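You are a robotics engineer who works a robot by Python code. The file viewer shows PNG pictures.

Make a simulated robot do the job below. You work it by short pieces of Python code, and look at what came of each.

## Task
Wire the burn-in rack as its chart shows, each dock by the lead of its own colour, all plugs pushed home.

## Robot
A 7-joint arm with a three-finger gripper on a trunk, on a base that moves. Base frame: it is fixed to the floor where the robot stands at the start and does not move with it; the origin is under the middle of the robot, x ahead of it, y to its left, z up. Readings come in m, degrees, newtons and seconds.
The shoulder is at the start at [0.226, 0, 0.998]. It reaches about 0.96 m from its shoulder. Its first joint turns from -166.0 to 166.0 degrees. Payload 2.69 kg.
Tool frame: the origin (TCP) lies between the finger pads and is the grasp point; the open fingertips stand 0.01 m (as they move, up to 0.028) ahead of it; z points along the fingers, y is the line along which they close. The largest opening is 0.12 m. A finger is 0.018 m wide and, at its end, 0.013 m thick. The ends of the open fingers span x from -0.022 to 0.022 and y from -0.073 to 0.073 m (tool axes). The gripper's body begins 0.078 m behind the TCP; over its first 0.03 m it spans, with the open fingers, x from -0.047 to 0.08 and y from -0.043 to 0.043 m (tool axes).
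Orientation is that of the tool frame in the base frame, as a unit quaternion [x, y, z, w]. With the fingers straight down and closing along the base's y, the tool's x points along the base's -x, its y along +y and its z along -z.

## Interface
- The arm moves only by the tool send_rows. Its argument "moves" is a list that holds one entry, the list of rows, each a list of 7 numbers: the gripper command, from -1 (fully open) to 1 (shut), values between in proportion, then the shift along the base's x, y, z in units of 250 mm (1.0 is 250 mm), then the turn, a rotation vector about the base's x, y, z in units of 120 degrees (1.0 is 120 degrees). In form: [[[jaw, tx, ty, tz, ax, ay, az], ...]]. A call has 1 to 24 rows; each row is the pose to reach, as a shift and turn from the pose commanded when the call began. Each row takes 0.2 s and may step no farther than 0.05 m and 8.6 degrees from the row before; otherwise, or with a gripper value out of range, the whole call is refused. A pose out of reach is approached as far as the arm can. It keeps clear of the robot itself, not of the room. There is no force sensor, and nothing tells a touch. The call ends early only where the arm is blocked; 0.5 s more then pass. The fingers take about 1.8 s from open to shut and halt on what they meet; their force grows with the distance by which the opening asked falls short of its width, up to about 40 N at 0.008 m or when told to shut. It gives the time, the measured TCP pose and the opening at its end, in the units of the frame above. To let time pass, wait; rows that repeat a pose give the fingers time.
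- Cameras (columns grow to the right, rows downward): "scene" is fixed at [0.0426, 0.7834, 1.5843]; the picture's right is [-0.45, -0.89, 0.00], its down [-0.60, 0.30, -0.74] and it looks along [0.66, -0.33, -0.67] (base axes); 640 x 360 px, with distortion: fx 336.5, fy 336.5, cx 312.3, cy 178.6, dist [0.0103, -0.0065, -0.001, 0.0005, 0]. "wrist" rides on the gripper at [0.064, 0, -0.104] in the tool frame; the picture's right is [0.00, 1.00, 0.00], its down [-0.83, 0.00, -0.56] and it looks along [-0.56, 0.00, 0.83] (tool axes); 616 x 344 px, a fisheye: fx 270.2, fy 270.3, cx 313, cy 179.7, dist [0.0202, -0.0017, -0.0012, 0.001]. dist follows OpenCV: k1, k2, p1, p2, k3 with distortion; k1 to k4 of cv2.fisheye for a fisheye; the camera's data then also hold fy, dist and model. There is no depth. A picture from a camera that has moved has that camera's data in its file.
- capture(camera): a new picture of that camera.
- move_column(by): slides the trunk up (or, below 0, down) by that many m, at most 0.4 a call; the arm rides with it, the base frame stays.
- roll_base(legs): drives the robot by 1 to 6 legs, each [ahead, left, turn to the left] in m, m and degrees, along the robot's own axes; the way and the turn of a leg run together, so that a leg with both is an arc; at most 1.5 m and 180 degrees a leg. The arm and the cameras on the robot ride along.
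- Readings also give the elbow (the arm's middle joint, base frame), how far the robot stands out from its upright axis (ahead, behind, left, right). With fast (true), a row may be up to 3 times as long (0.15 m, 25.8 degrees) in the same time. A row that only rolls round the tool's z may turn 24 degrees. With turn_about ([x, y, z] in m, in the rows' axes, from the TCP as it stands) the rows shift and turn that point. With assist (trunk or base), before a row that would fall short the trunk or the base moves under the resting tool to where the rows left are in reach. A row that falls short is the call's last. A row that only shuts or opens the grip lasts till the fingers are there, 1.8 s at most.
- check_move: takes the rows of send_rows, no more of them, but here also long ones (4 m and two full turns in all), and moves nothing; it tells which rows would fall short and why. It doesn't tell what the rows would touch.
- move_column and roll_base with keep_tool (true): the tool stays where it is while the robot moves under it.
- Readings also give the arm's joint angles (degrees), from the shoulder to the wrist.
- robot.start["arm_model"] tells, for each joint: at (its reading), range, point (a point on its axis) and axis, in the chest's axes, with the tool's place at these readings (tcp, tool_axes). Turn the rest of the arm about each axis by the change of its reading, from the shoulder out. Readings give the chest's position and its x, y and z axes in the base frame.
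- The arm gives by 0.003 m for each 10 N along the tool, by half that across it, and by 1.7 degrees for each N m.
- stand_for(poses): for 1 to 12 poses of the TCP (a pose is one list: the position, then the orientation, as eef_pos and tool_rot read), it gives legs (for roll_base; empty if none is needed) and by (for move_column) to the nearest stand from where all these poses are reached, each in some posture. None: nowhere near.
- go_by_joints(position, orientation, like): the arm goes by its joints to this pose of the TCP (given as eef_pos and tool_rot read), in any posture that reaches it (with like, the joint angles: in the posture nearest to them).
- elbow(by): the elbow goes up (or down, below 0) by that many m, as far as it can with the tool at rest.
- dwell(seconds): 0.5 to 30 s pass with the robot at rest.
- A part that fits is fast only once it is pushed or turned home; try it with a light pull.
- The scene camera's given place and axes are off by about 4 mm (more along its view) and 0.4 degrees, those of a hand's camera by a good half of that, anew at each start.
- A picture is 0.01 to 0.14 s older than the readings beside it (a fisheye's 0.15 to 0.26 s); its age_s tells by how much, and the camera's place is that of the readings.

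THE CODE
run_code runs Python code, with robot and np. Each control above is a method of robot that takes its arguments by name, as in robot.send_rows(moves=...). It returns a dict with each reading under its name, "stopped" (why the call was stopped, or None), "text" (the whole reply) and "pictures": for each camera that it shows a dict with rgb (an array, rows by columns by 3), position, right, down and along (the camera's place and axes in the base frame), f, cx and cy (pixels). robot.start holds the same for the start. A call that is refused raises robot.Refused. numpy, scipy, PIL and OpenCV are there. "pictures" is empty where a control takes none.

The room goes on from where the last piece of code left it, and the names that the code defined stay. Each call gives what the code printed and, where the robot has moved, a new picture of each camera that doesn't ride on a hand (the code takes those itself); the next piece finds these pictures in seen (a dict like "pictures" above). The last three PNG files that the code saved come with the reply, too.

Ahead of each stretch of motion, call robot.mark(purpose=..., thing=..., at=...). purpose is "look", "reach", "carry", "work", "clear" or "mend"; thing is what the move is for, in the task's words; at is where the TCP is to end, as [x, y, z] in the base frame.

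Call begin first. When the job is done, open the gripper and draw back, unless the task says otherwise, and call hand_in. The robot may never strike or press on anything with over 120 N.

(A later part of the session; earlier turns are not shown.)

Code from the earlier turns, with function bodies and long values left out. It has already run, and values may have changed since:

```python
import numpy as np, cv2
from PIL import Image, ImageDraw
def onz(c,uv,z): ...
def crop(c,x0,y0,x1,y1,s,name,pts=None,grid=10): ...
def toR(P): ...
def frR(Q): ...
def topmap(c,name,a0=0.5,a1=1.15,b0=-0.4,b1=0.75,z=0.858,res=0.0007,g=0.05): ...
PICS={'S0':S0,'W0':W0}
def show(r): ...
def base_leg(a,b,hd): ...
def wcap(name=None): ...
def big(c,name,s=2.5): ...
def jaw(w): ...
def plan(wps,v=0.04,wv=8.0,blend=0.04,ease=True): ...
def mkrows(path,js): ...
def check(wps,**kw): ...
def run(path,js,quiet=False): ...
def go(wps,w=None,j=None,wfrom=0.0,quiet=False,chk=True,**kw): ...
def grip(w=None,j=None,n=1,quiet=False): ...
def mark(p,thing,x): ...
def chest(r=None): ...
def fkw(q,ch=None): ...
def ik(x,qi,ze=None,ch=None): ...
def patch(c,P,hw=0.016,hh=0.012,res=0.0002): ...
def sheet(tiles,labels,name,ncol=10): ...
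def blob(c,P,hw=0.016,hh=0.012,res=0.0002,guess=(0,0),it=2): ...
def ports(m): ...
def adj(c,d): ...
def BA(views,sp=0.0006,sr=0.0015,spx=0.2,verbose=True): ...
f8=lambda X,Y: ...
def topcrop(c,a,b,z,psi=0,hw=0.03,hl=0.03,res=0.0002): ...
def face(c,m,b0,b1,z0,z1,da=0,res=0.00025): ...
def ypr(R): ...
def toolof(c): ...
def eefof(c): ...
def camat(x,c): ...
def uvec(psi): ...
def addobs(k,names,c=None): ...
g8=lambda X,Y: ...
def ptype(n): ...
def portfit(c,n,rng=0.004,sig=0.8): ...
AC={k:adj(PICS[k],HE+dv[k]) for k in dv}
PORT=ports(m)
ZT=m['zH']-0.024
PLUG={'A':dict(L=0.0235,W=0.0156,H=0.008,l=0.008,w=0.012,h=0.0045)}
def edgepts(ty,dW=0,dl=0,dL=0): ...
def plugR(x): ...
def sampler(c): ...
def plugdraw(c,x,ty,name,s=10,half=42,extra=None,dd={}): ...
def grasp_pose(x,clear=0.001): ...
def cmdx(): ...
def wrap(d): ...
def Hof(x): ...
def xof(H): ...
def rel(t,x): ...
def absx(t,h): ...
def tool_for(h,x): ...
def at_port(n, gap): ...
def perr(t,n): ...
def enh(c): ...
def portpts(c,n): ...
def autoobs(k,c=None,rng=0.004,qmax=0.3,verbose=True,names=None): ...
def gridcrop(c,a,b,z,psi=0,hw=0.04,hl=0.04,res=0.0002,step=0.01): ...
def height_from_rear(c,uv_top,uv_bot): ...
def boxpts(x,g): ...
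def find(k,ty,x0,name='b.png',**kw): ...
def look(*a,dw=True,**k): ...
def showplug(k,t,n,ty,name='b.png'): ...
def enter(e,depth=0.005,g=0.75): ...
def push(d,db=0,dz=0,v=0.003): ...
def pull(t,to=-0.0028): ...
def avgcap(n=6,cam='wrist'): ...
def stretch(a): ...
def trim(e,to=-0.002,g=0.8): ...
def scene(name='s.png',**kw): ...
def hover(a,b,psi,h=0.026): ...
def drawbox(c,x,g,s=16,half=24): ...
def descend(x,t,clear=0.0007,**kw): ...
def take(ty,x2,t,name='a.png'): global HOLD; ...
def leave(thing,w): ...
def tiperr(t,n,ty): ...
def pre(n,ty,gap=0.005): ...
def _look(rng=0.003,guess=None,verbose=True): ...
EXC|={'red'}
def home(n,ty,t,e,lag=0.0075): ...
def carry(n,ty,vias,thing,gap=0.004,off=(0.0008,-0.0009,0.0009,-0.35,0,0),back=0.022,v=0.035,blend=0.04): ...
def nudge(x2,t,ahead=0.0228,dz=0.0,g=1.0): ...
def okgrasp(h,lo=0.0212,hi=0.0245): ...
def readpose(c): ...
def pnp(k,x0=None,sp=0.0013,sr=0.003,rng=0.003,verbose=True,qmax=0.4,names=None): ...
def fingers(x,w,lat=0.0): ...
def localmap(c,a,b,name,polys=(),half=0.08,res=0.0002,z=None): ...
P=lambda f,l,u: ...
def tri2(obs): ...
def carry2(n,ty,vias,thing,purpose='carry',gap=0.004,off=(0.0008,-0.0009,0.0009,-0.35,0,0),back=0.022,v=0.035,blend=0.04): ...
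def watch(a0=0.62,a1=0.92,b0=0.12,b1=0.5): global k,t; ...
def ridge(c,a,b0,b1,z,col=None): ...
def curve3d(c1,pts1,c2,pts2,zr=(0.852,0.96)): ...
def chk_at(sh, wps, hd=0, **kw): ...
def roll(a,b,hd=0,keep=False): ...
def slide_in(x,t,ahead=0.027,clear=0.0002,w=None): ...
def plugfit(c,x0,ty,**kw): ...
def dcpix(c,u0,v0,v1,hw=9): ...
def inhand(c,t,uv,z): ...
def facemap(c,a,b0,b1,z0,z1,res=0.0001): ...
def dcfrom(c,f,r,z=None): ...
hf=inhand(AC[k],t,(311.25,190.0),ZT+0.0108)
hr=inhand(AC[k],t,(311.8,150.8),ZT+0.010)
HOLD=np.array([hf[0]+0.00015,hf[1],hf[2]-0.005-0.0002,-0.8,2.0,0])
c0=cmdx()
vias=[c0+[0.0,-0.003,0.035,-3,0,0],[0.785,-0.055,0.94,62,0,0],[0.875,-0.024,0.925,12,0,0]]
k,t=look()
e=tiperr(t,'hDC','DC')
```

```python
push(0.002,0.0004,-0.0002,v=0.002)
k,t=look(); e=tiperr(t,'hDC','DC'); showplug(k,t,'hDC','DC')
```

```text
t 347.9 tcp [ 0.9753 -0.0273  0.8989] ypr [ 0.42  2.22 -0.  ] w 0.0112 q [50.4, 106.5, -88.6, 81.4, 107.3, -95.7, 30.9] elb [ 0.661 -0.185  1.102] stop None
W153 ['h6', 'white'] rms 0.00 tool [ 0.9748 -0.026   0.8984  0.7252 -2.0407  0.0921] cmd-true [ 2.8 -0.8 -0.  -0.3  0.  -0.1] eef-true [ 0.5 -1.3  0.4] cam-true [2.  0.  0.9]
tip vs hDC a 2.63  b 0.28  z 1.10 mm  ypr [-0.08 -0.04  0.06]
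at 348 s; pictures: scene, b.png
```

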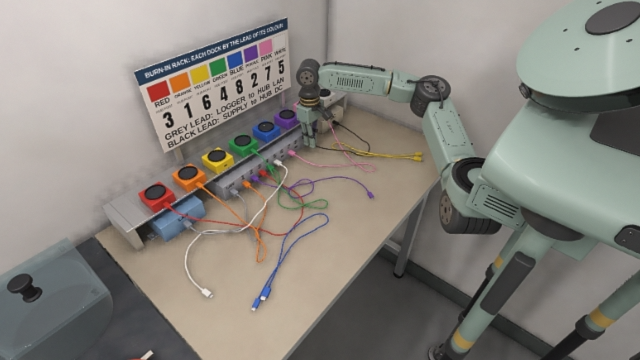

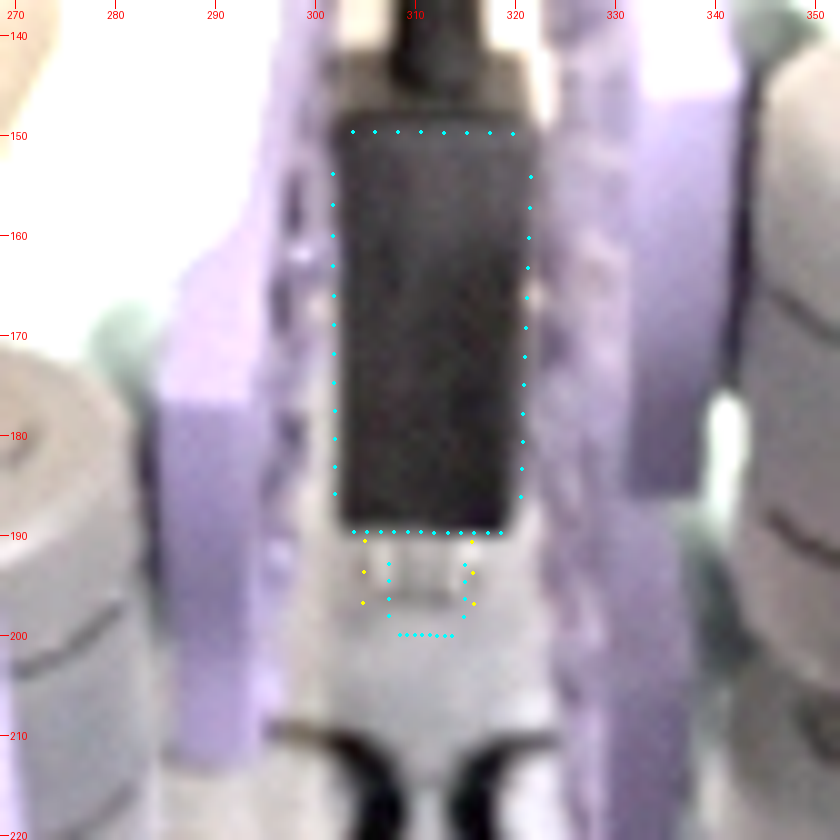

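```python
k,t,e,ok=home('hDC','DC',t,e,lag=0.008); big(PICS[k],'c.png')
ims=[]
for kk in ['W146','W147']+list(PICS)[-2:]:
    crop(enh(AC[kk]),280,140,345,235,6,'t.png'); ims.append(Image.open('t.png').copy())
im=Image.new('RGB',(sum(i.width for i in ims),ims[0].height))
for i,m in enumerate(ims): im.paste(m,(i*m.width,0))
im.save('a.png')
```

```text
t 349.4 tcp [ 0.9817 -0.0273  0.8996] ypr [ 0.55  3.08 -0.17] w 0.0112 q [48.6, 106.7, -89.9, 78.6, 107.9, -96.3, 29.4] elb [ 0.669 -0.173  1.098] stop None
W154 ['h6', 'white'] rms 0.00 tool [ 0.9808 -0.0262  0.8985  0.9809 -3.0837  0.0383] cmd-true [ 7.9 -0.6 -0.1 -0.5  1.1 -0. ] eef-true [ 0.9 -1.1  1.1] cam-true [ 0.7 -0.7 -0.2]
tip vs hDC a 8.25  b 0.20  z 0.66 mm  ypr [ 0.18 -1.08 -0.  ]
t 350.8 tcp [ 0.9796 -0.027   0.899 ] ypr [ 0.2   1.53 -0.03] w 0.0112 q [50.2, 106.8, -89.1, 81.2, 107.2, -94.7, 30.8] elb [ 0.663 -0.183  1.102] stop None
W155 ['h6', 'white'] rms 0.00 tool [ 0.9799 -0.0262  0.8977  0.6461 -1.2366  0.0967] cmd-true [-1.6 -0.6  0.7 -0.2 -0.8 -0.1] eef-true [-0.3 -0.8  1.3] cam-true [ 0.  -1.3 -0.2]
tip vs hDC a 8.01  b 0.13  z 0.86 mm  ypr [-0.16  0.76  0.08]
HOME and fast
at 351 s; pictures: scene, c.png, t.png, a.png
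```

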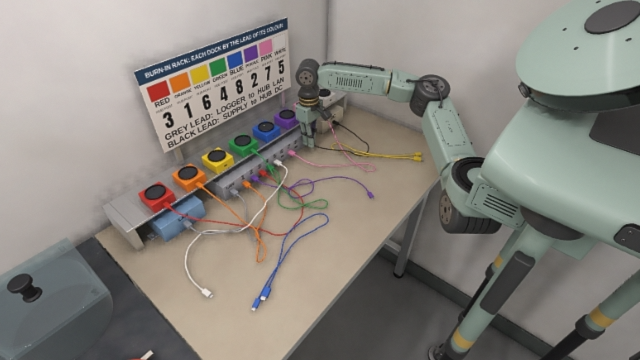

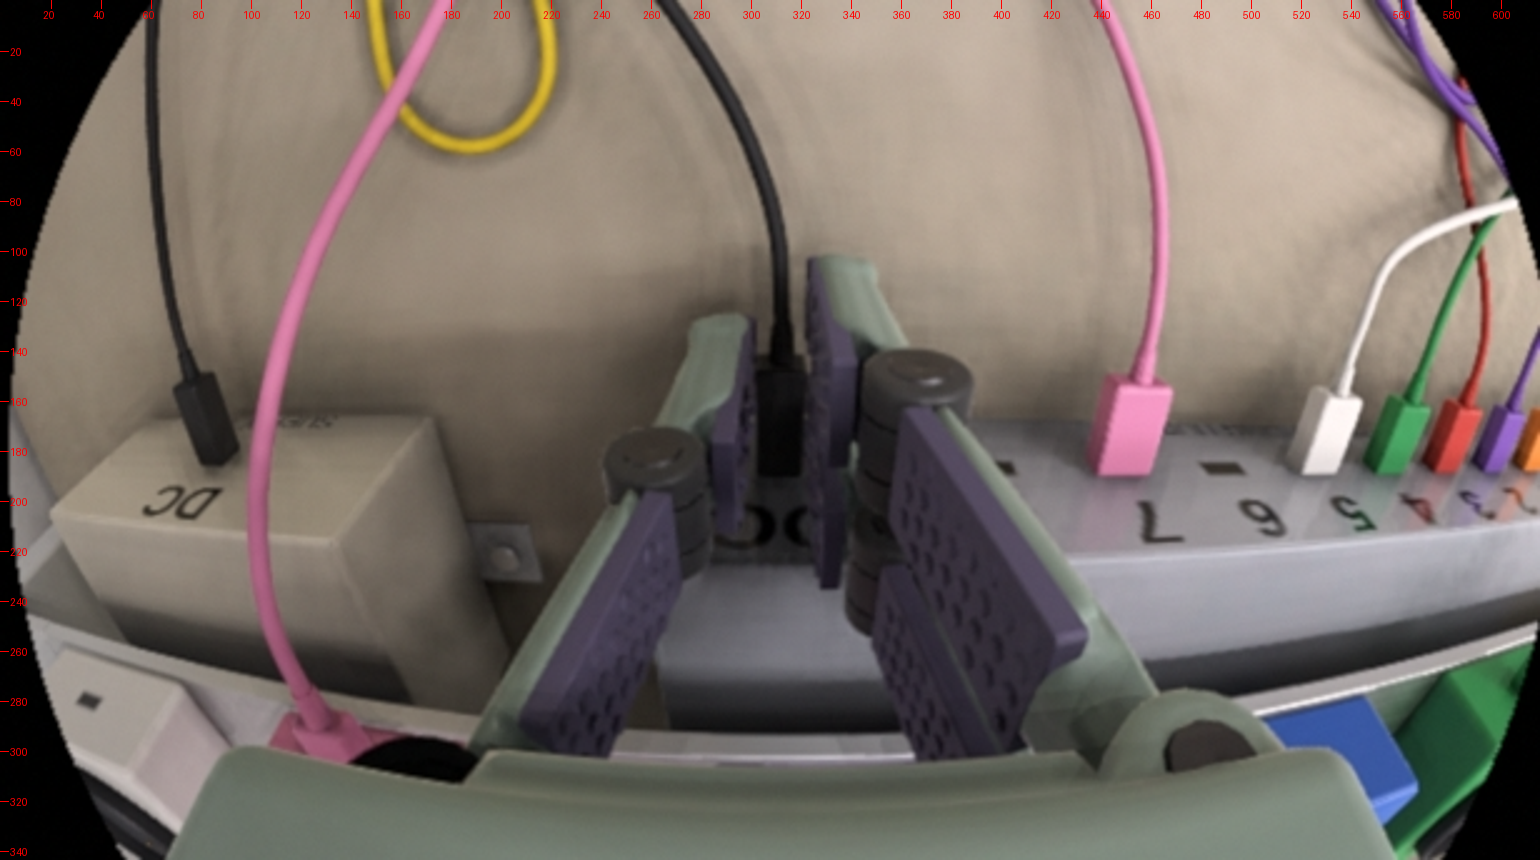

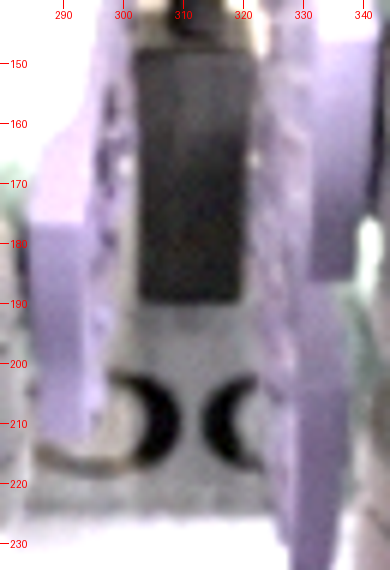

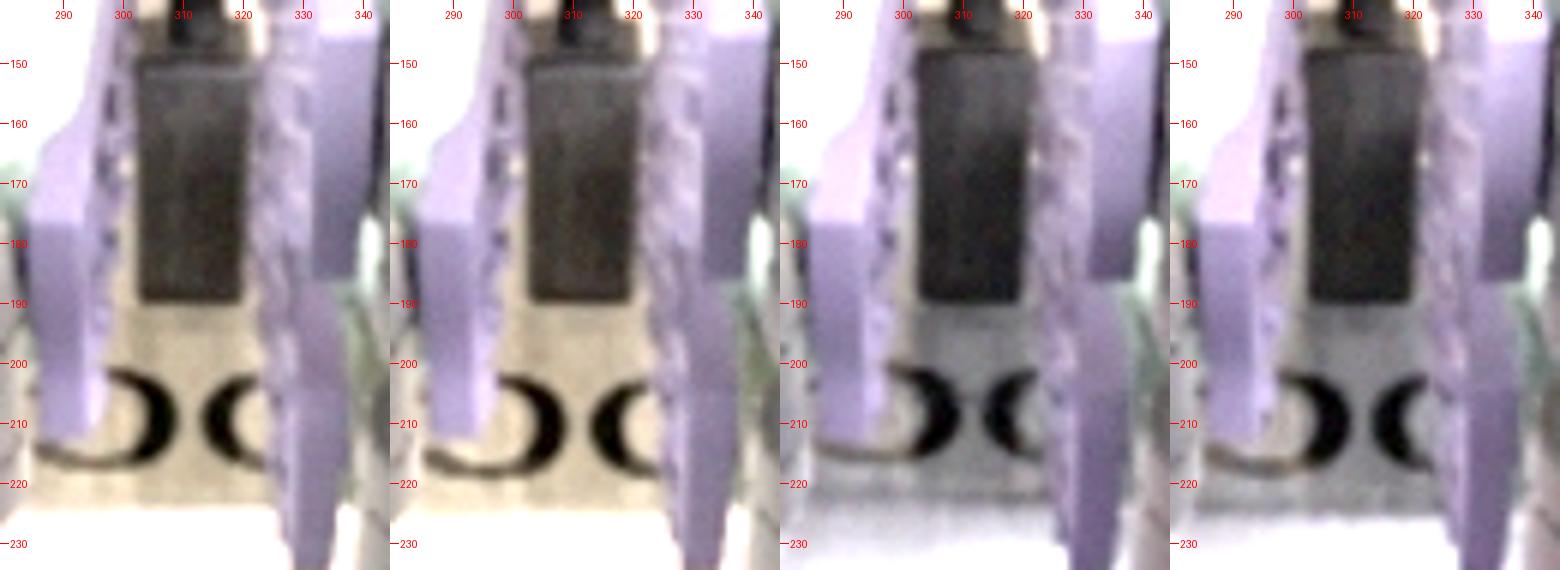

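```python
S=scene('s.png',a0=0.55,a1=1.1,b0=-0.4,b1=0.2,res=0.0005,g=0.02)
crop(S,280,90,440,220,9,'a.png')
```

```text
at 351 s; pictures: s.png, a.png
```

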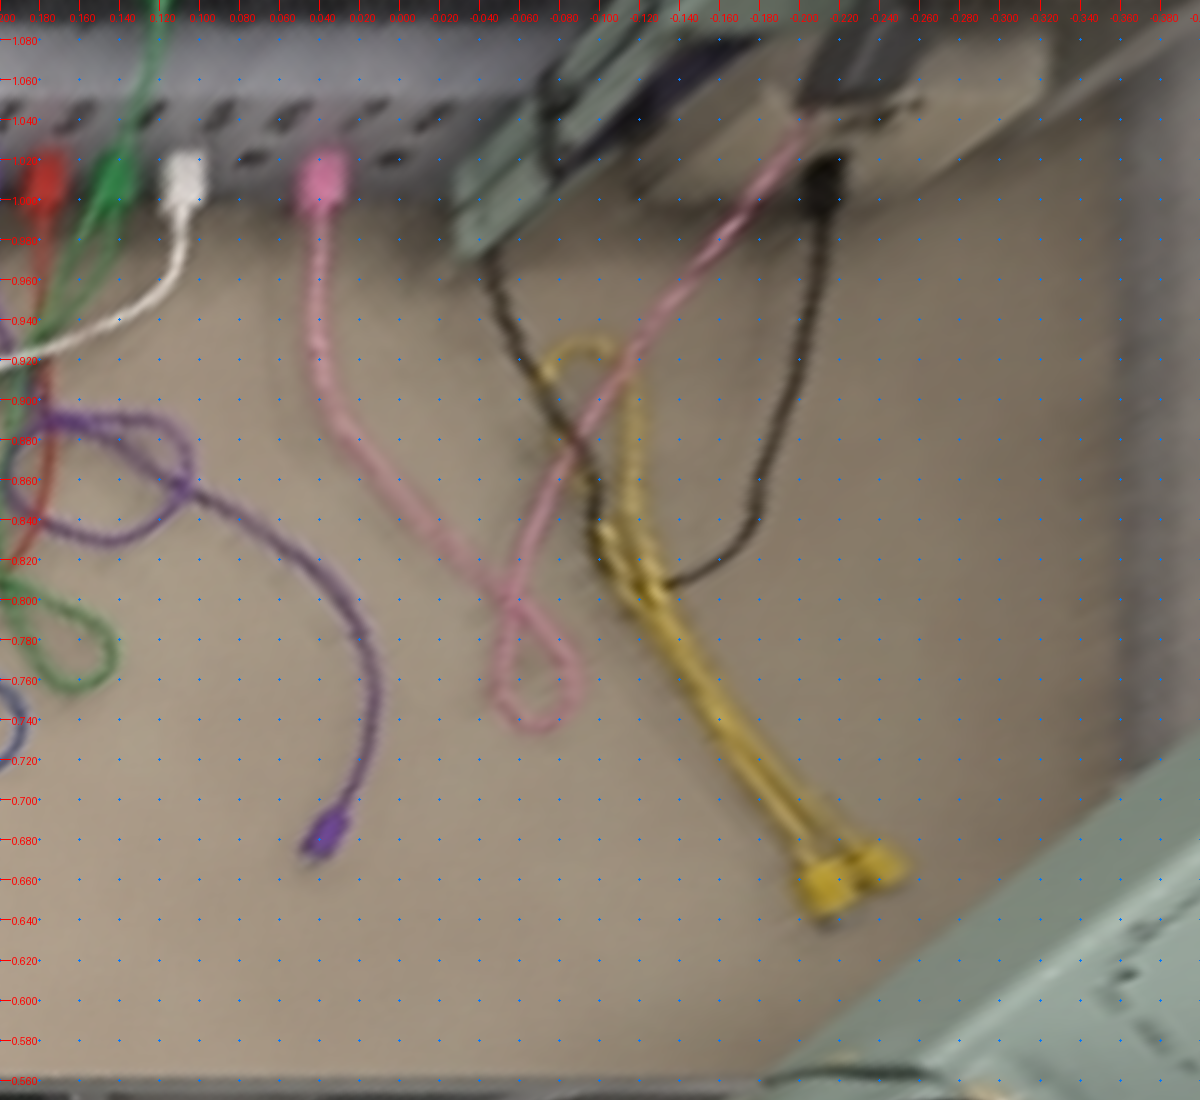

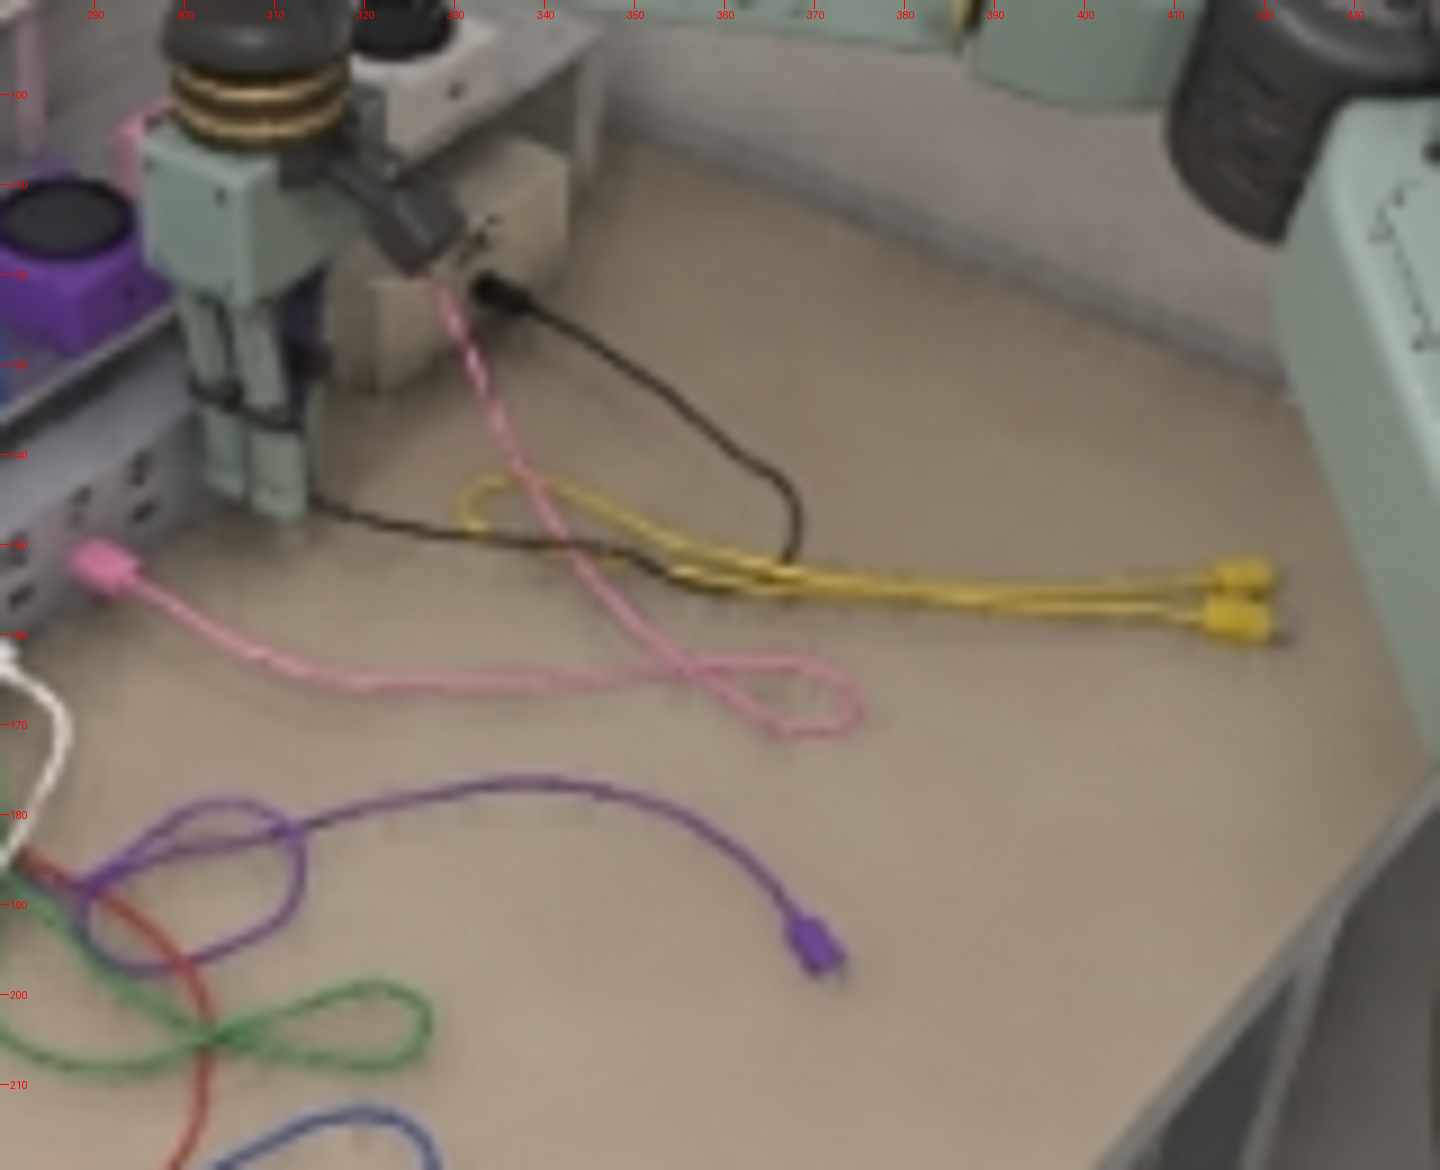

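```python
topmap(S,'s.png',0.60,0.76,-0.31,-0.15,ZT+0.005,0.0002,0.01)
c0=cmdx()
for hd in (-145,-150,-155):
    Hv=hover(0.657,-0.247,hd)
    print(hd,check([c0+[-0.006,0,0.05,0,0,0],[0.85,-0.12,0.975,-60,0,0],Hv+[0.01,0.005,0.02,5,0,0],Hv,Hv-[0,0,0.026,0,0,0]],v=0.045,blend=0.04)[:400])
```

```text
-145 every row is in reach
-150 every row is in reach
-155 every row is in reach
at 351 s; pictures: scene, s.png
```

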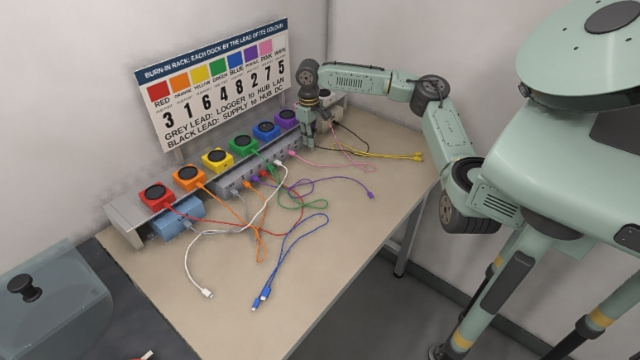

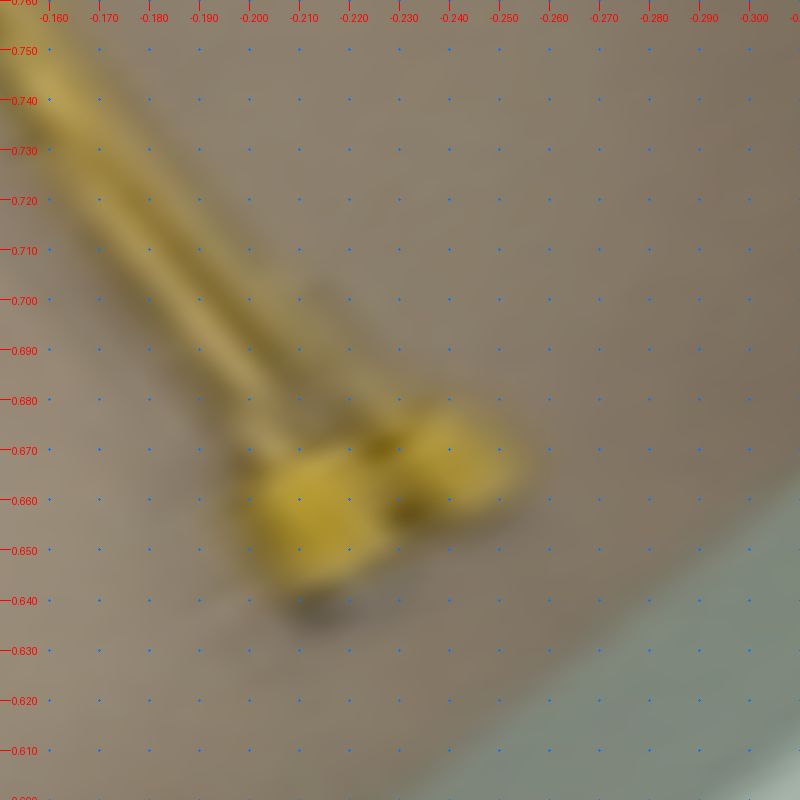

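```python
c0=leave('black lead, second plug',0.022)
XF=-0.0226
Hv=hover(0.660,-0.248,-144)
mark('reach','yellow lead, small plug',Hv-[0,0,0.026,0,0,0])
go([c0+[-0.006,0,0.05,0,0,0],[0.85,-0.12,0.975,-60,0,0],Hv+[0.01,0.005,0.02,5,0,0],Hv],w=0.020,wfrom=0.3,v=0.045,blend=0.04)
k,t=look(); big(PICS[k],'a.png'); x=find(k,'C',[0.660,-0.248,-144],rng=0.006,prng=8)
```

```text
t 356.3 tcp [ 0.6779 -0.2347  0.904 ] ypr [-143.9     0.31   -0.09] w 0.0203 q [112.5, 111.0, -78.8, 120.1, 113.8, -88.6, 152.9] elb [ 0.32  -0.26   1.132] stop None
W156 [] rms -1.00 tool [   0.6779   -0.2333    0.903  -143.5766    0.1195   -0.0055] cmd-true [ 0.7 -1.8  1.3 -0.4 -0.1  0. ] eef-true [ 0.1 -1.3  1.2] cam-true [ 1.1 -1.   0.4]
plug [   0.6651   -0.2462    0.8555 -132.5288    0.        0.    ] in hand mm [ 17.81   2.73 -47.44] [11.05 -0.12  0.03]
at 357 s; pictures: scene, a.png, b.png
```

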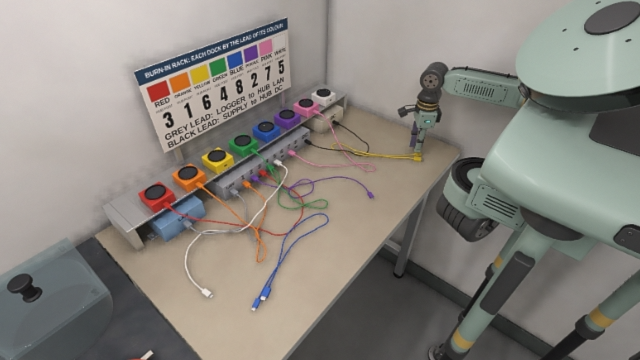

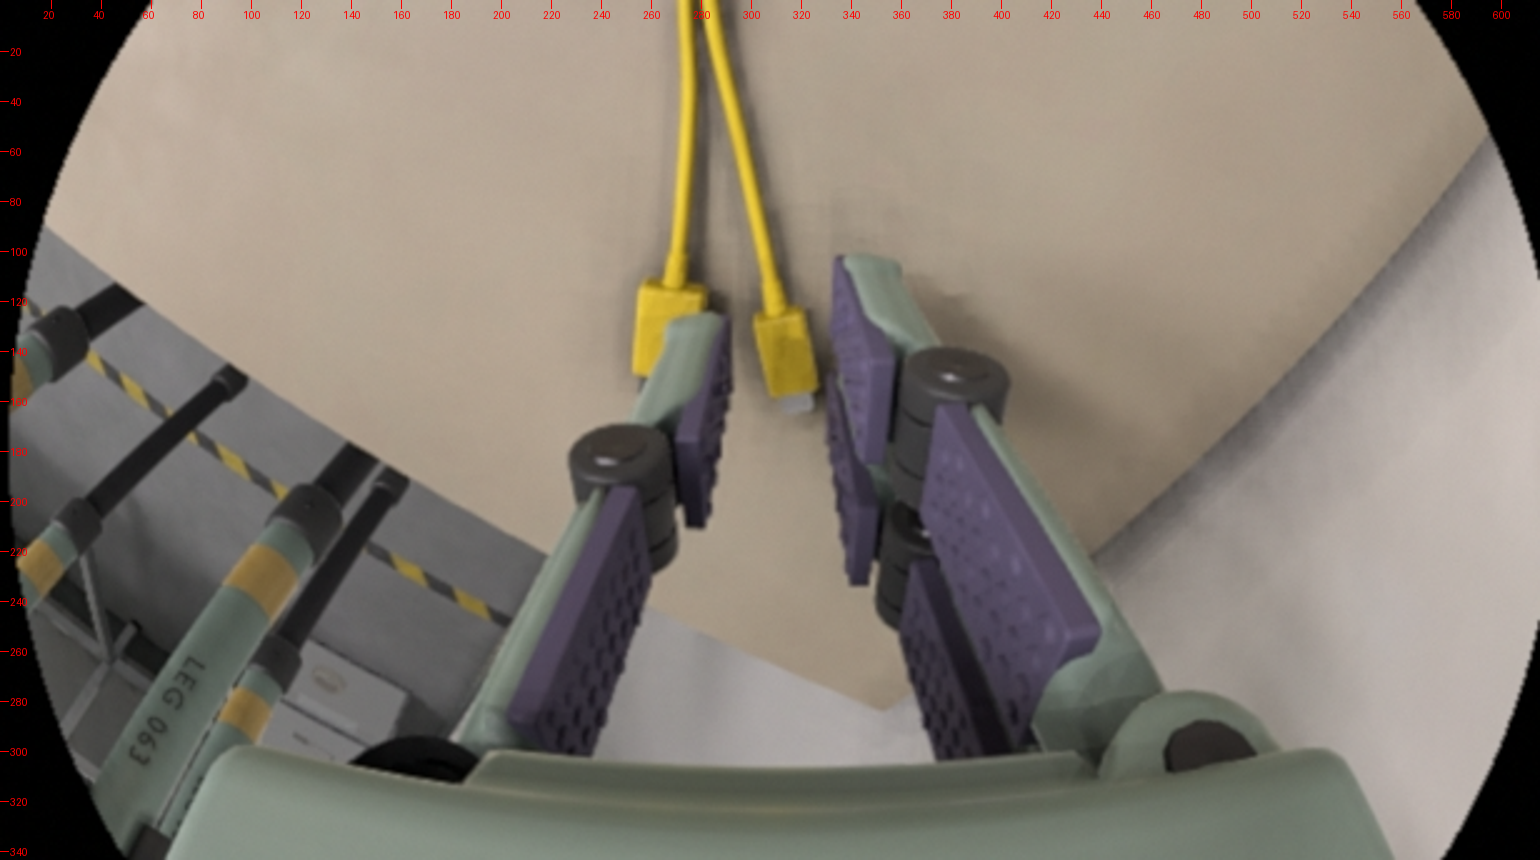

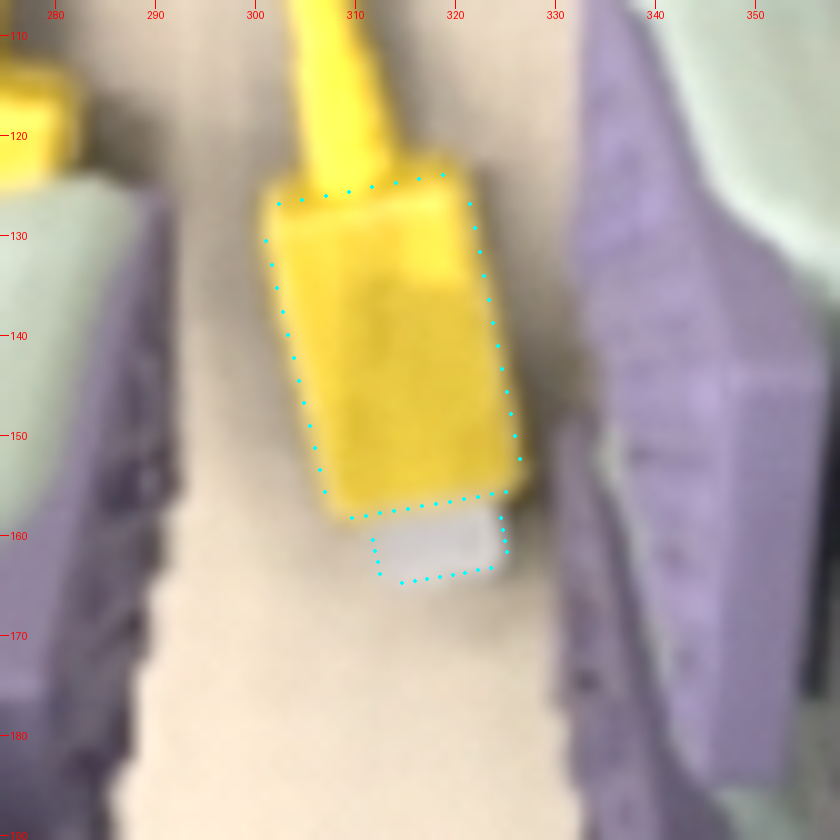

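```python
xA=find(k,'A',toR(np.ravel(onz(AC[k],(266,151),ZT+0.008)))[:2].tolist()+[-147],name=None,rng=0.003,prng=4)
def box(x,ty):
    e1,e2=uvec(x[3]); L,W=PLUG[ty]['L'],PLUG[ty]['W']
    return [x[:2]+u*e1[:2]+v*e2[:2] for u,v in[(0,W/2),(0,-W/2),(-L,-W/2),(-L,W/2),(0,W/2)]]
localmap(AC[k],0.672,-0.235,'a.png',fingers(x,0.020,lat=0.003)+[box(x,'C'),box(xA,'A')],half=0.05,res=0.000125,z=ZT+0.007)
```

```text
plug [   0.6507   -0.2171    0.8563 -151.502     0.        0.    ] in hand mm [ 12.12 -29.23 -46.68] [-7.93 -0.12 -0.01]
at 357 s; pictures: a.png
```

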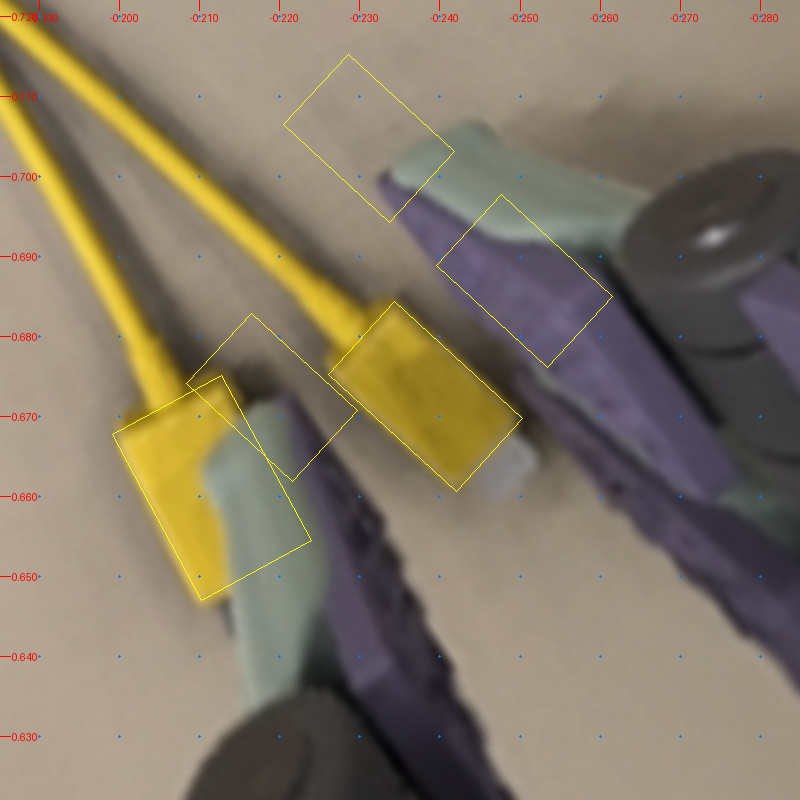

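```python
e1,e2=uvec(x[3]); xs=x.copy(); xs[:2]+=0.0018*e2[:2]
slide_in(xs,t,ahead=0.029,clear=0.0003)
k,t=look(); x2=find(k,'C',[x[0],x[1],x[3]],rng=0.003,prng=4); big(PICS[k],'a.png'); print(okgrasp(rel(t,x2)))
```

```text
t 357.9 tcp [ 0.6633 -0.2534  0.878 ] ypr [-133.02    0.23   -0.12] w 0.0203 q [114.5, 106.7, -80.6, 120.6, 109.3, -89.2, 139.9] elb [ 0.302 -0.267  1.106] stop None
t 359.2 tcp [ 0.684  -0.2328  0.8796] ypr [-133.02    0.16   -0.03] w 0.0203 q [110.9, 108.0, -81.0, 121.2, 110.1, -88.1, 144.0] elb [ 0.324 -0.27   1.116] stop None
W157 [] rms -1.00 tool [   0.6827   -0.2319    0.878  -132.6672   -0.0449    0.1059] cmd-true [ 0.  -0.9  1.7 -0.3  0.  -0.1] eef-true [ 1.  -1.1  1.7] cam-true [ 0.2 -1.2 -0. ]
plug [   0.6653   -0.2455    0.8555 -132.3794    0.        0.    ] in hand mm [ 21.87  -3.67 -22.41] [ 0.29  0.04 -0.11]
True
at 360 s; pictures: scene, b.png, a.png
```

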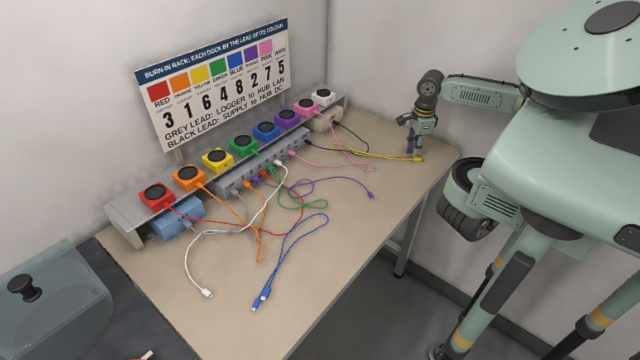

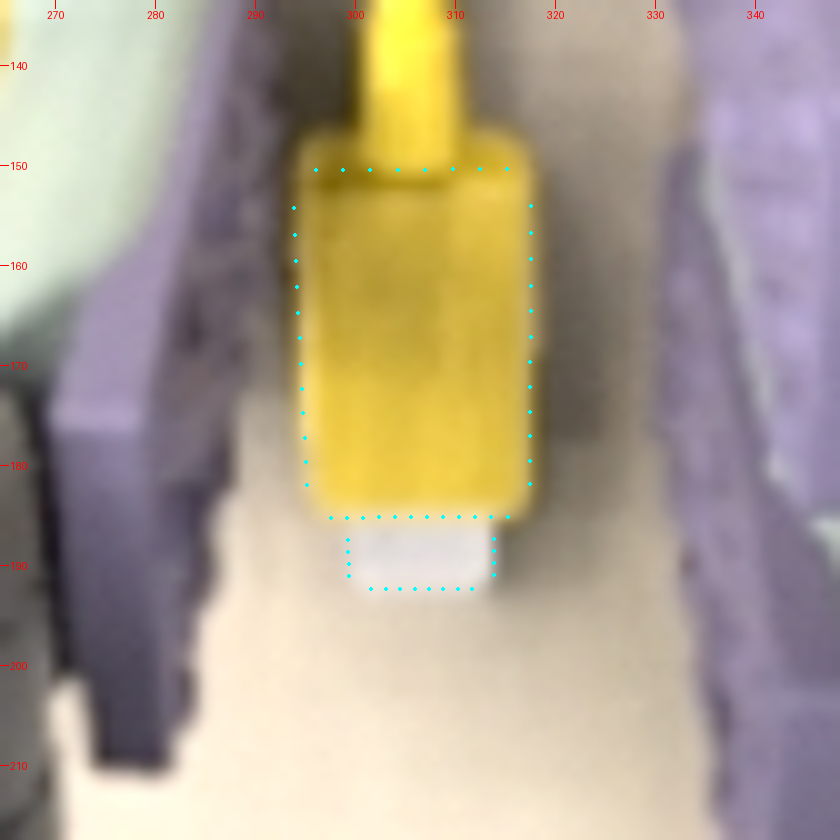

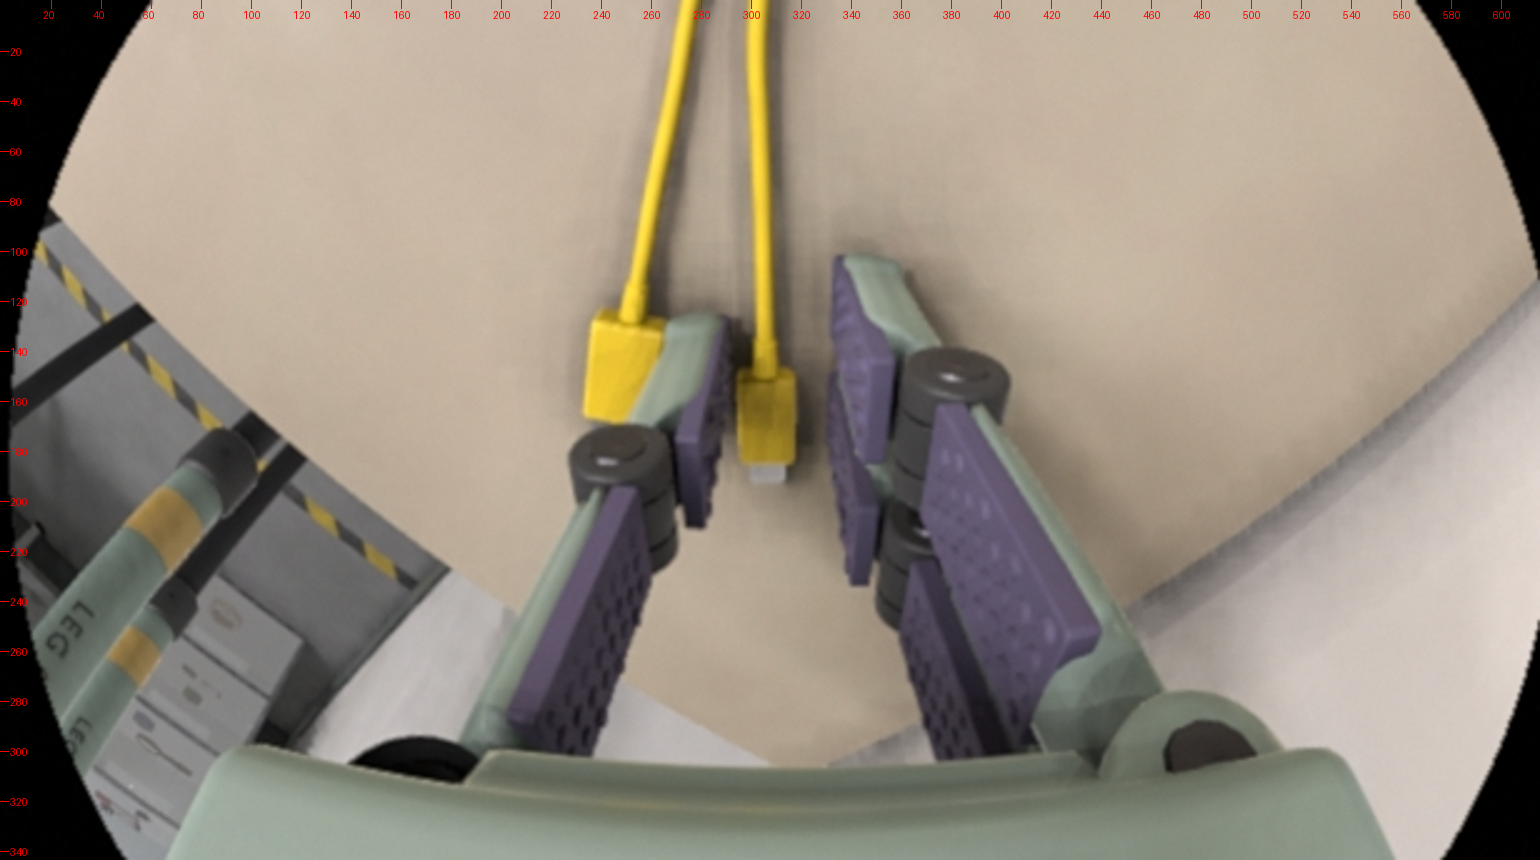

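```python
k,t=take('C',x2,t); print(HOLD)
```

```text
t 360.7 tcp [ 0.6838 -0.233   0.8797] ypr [-133.02    0.16   -0.03] w 0.013 q [111.0, 107.9, -81.0, 121.2, 110.1, -88.1, 143.9] elb [ 0.324 -0.27   1.116] stop None
W158 [] rms -1.00 tool [   0.6828   -0.2319    0.878  -132.6682   -0.0482    0.106 ] cmd-true [-0.  -0.9  1.7 -0.3  0.  -0.1] eef-true [ 1.  -1.1  1.7] cam-true [ 0.2 -1.2  0. ]
plug [   0.6674   -0.2468    0.8555 -134.1221    0.        0.    ] in hand mm [ 21.36  -1.26 -22.46] [-1.45  0.05 -0.1 ]
size-based dz mm 2.51
[ 0.02135606 -0.0012635  -0.02246214 -1.45380753  0.05089065  0.        ]
at 361 s; pictures: scene, a.png
```

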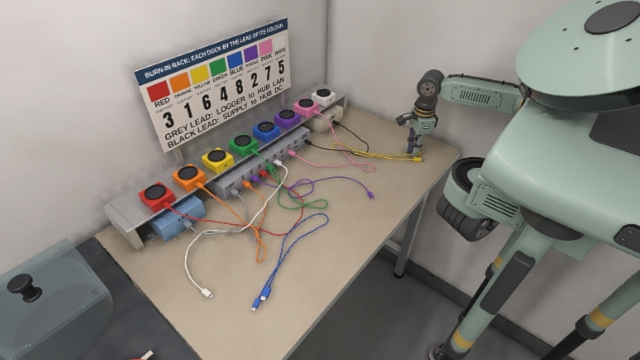

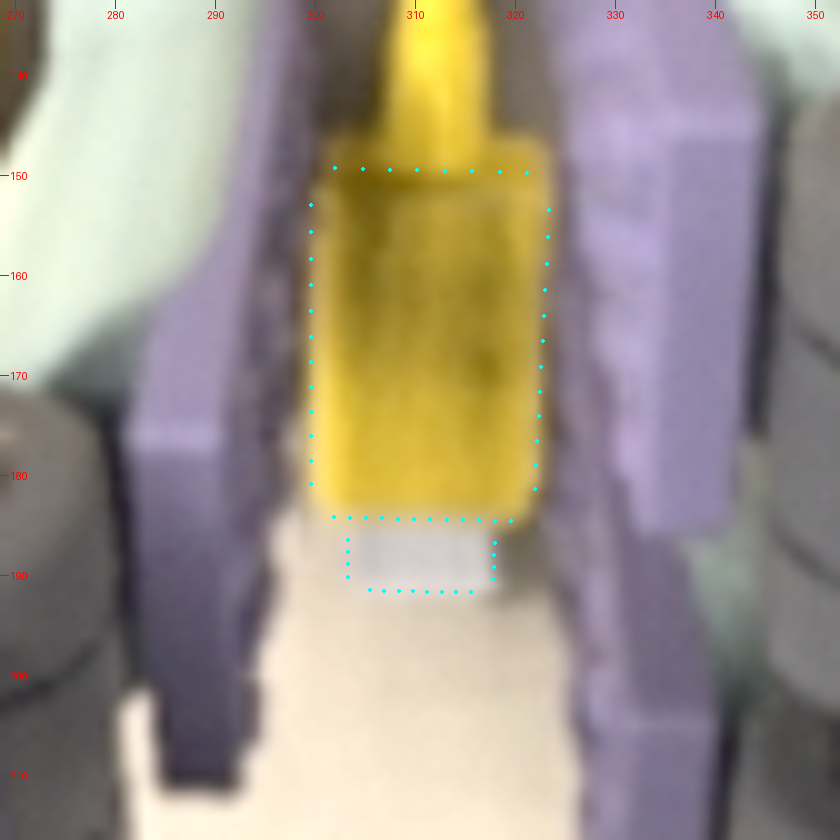

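```python
c0=cmdx()
vias=[c0+[0.003,0.0,0.05,2,0,0],[0.715,-0.10,1.03,-105,0,0],[0.735,0.16,1.06,-55,0,0],[0.84,0.30,1.03,-10,0,0],[0.93,0.293,0.99,0,0,0]]
k,t,e=carry('yellow','C',vias,'yellow lead, small plug to the yellow dock',v=0.04)
```

```text
t 366.6 tcp [1.0012 0.2894 0.9734] ypr [ 1.14  0.25 -0.06] w 0.013 q [8.6, 105.2, -79.5, 58.6, 98.0, -106.8, 50.8] elb [0.763 0.041 1.102] stop None
W159 ['blue', 'h6', 'purple', 'h8'] rms 0.04 tool [ 1.0004  0.2917  0.9729  1.5204  0.0608 -0.0037] cmd-true [ 1.1 -1.  -0.4 -0.4 -0.1  0. ] eef-true [ 0.8 -2.7  0.6] cam-true [ 1.3 -2.3  0.4]
tip vs yellow a -4.26  b 0.18  z 1.39 mm  ypr [ 0.07  0.11 -0.  ]
at 367 s; pictures: scene, b.png, c.png
```

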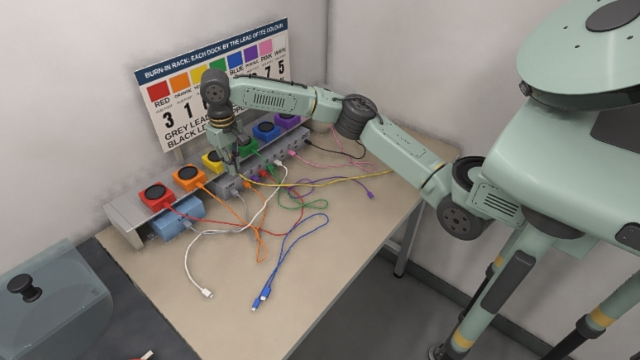

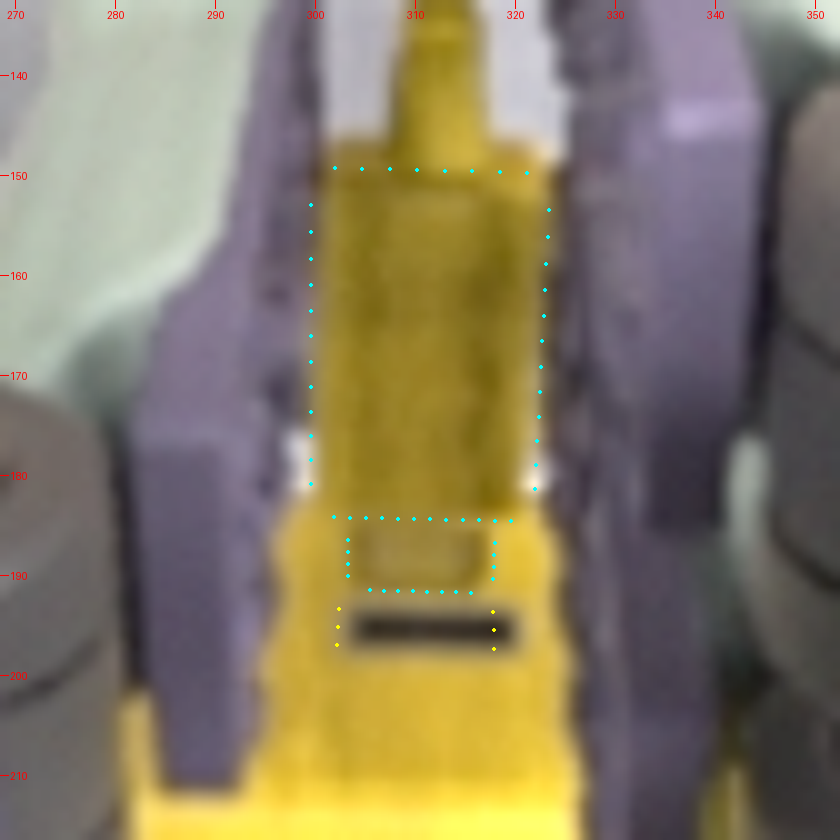

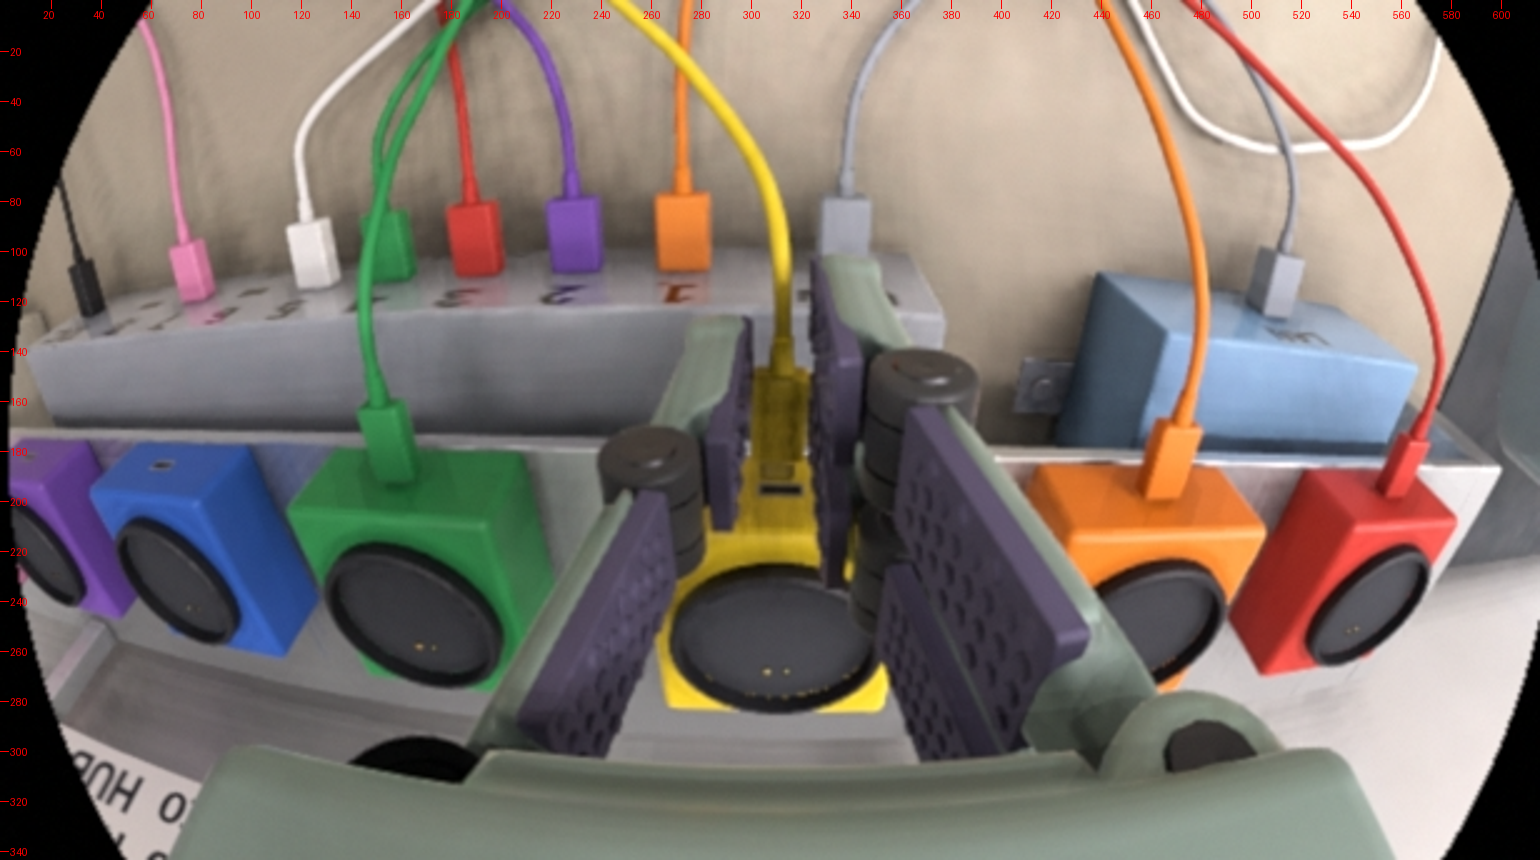

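```python
EXC.discard('yellow')
k,t=look(dw=False); e=tiperr(t,'yellow','C'); showplug(k,t,'yellow','C')
EXC.add('yellow')
g=np.asarray(AC[k]['rgb'],float)[:,:,:2].mean(2)
print(g[195,299:325].round()); print(g[190:202,311].round()); print(g[188,299:325].round())
```

```text
W160 ['blue', 'h6', 'purple'] rms 0.03 tool [ 1.0008  0.2916  0.9727  1.4498 -0.013  -0.0329] cmd-true [ 0.7 -0.9 -0.3 -0.3 -0.   0. ] eef-true [ 0.4 -2.6  0.8] cam-true [ 0.9 -2.2  0.7]
tip vs yellow a -3.92  b -0.02  z 1.20 mm  ypr [-0.    0.04 -0.03]
[117. 110. 106.  99.  84.  55.  34.  24.  24.  26.  26.  30.  30.  28.  28.  26.  28.  25.  24.  24.  36.  70. 108. 130. 129. 100.]
[ 86.  86.  96.  84.  55.  30.  36.  69. 103. 124. 128. 130.]
[119. 114. 110. 106.  98.  80.  76.  82.  88.  88.  88.  89.  88.  88.  88.  84.  76.  72.  89. 125. 136. 138. 140. 143. 138. 104.]
at 369 s; pictures: b.png
```

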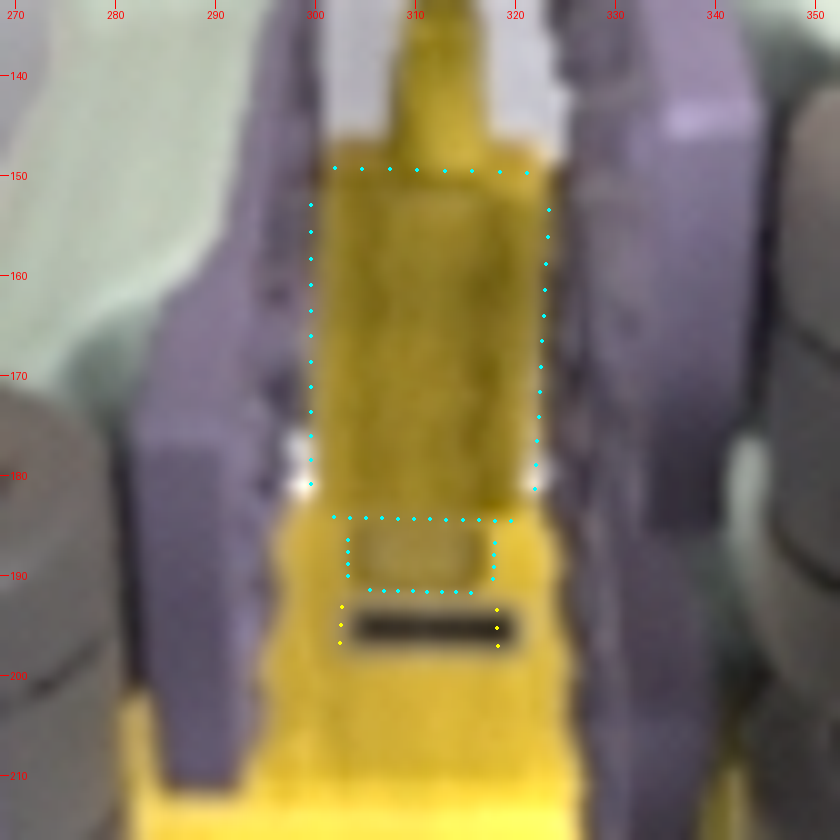

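```python
push(0.0022,0.0002,0.0,v=0.0015)
k,t=look(); e=tiperr(t,'yellow','C'); showplug(k,t,'yellow','C')
g=np.asarray(AC[k]['rgb'],float)[:,:,:2].mean(2)
print(g[193,299:325].round()); print(g[186:202,311].round())
```

```text
t 370.8 tcp [1.0034 0.2892 0.9749] ypr [ 1.14  0.25 -0.06] w 0.013 q [8.1, 105.2, -79.7, 57.6, 97.8, -106.9, 50.3] elb [0.762 0.042 1.101] stop None
W161 ['blue', 'h6', 'purple', 'h8'] rms 0.11 tool [1.0029 0.2921 0.9733 1.4956 0.0941 0.091 ] cmd-true [ 0.8 -1.2 -0.8 -0.4 -0.1 -0.1] eef-true [ 0.5 -2.9  1.6] cam-true [ 1.  -0.9  0.8]
tip vs yellow a -1.75  b 0.53  z 1.80 mm  ypr [0.04 0.14 0.09]
[102.  94.  84.  70.  53.  44.  40.  38.  38.  38.  38.  36.  35.  32.  30.  36.  40.  36.  30.  37.  66.  94. 112. 118. 110.  78.]
[ 79.  80.  74.  66.  58.  52.  34.  35.  63.  90. 100. 106. 110. 112. 112. 112.]
at 371 s; pictures: scene, b.png
```

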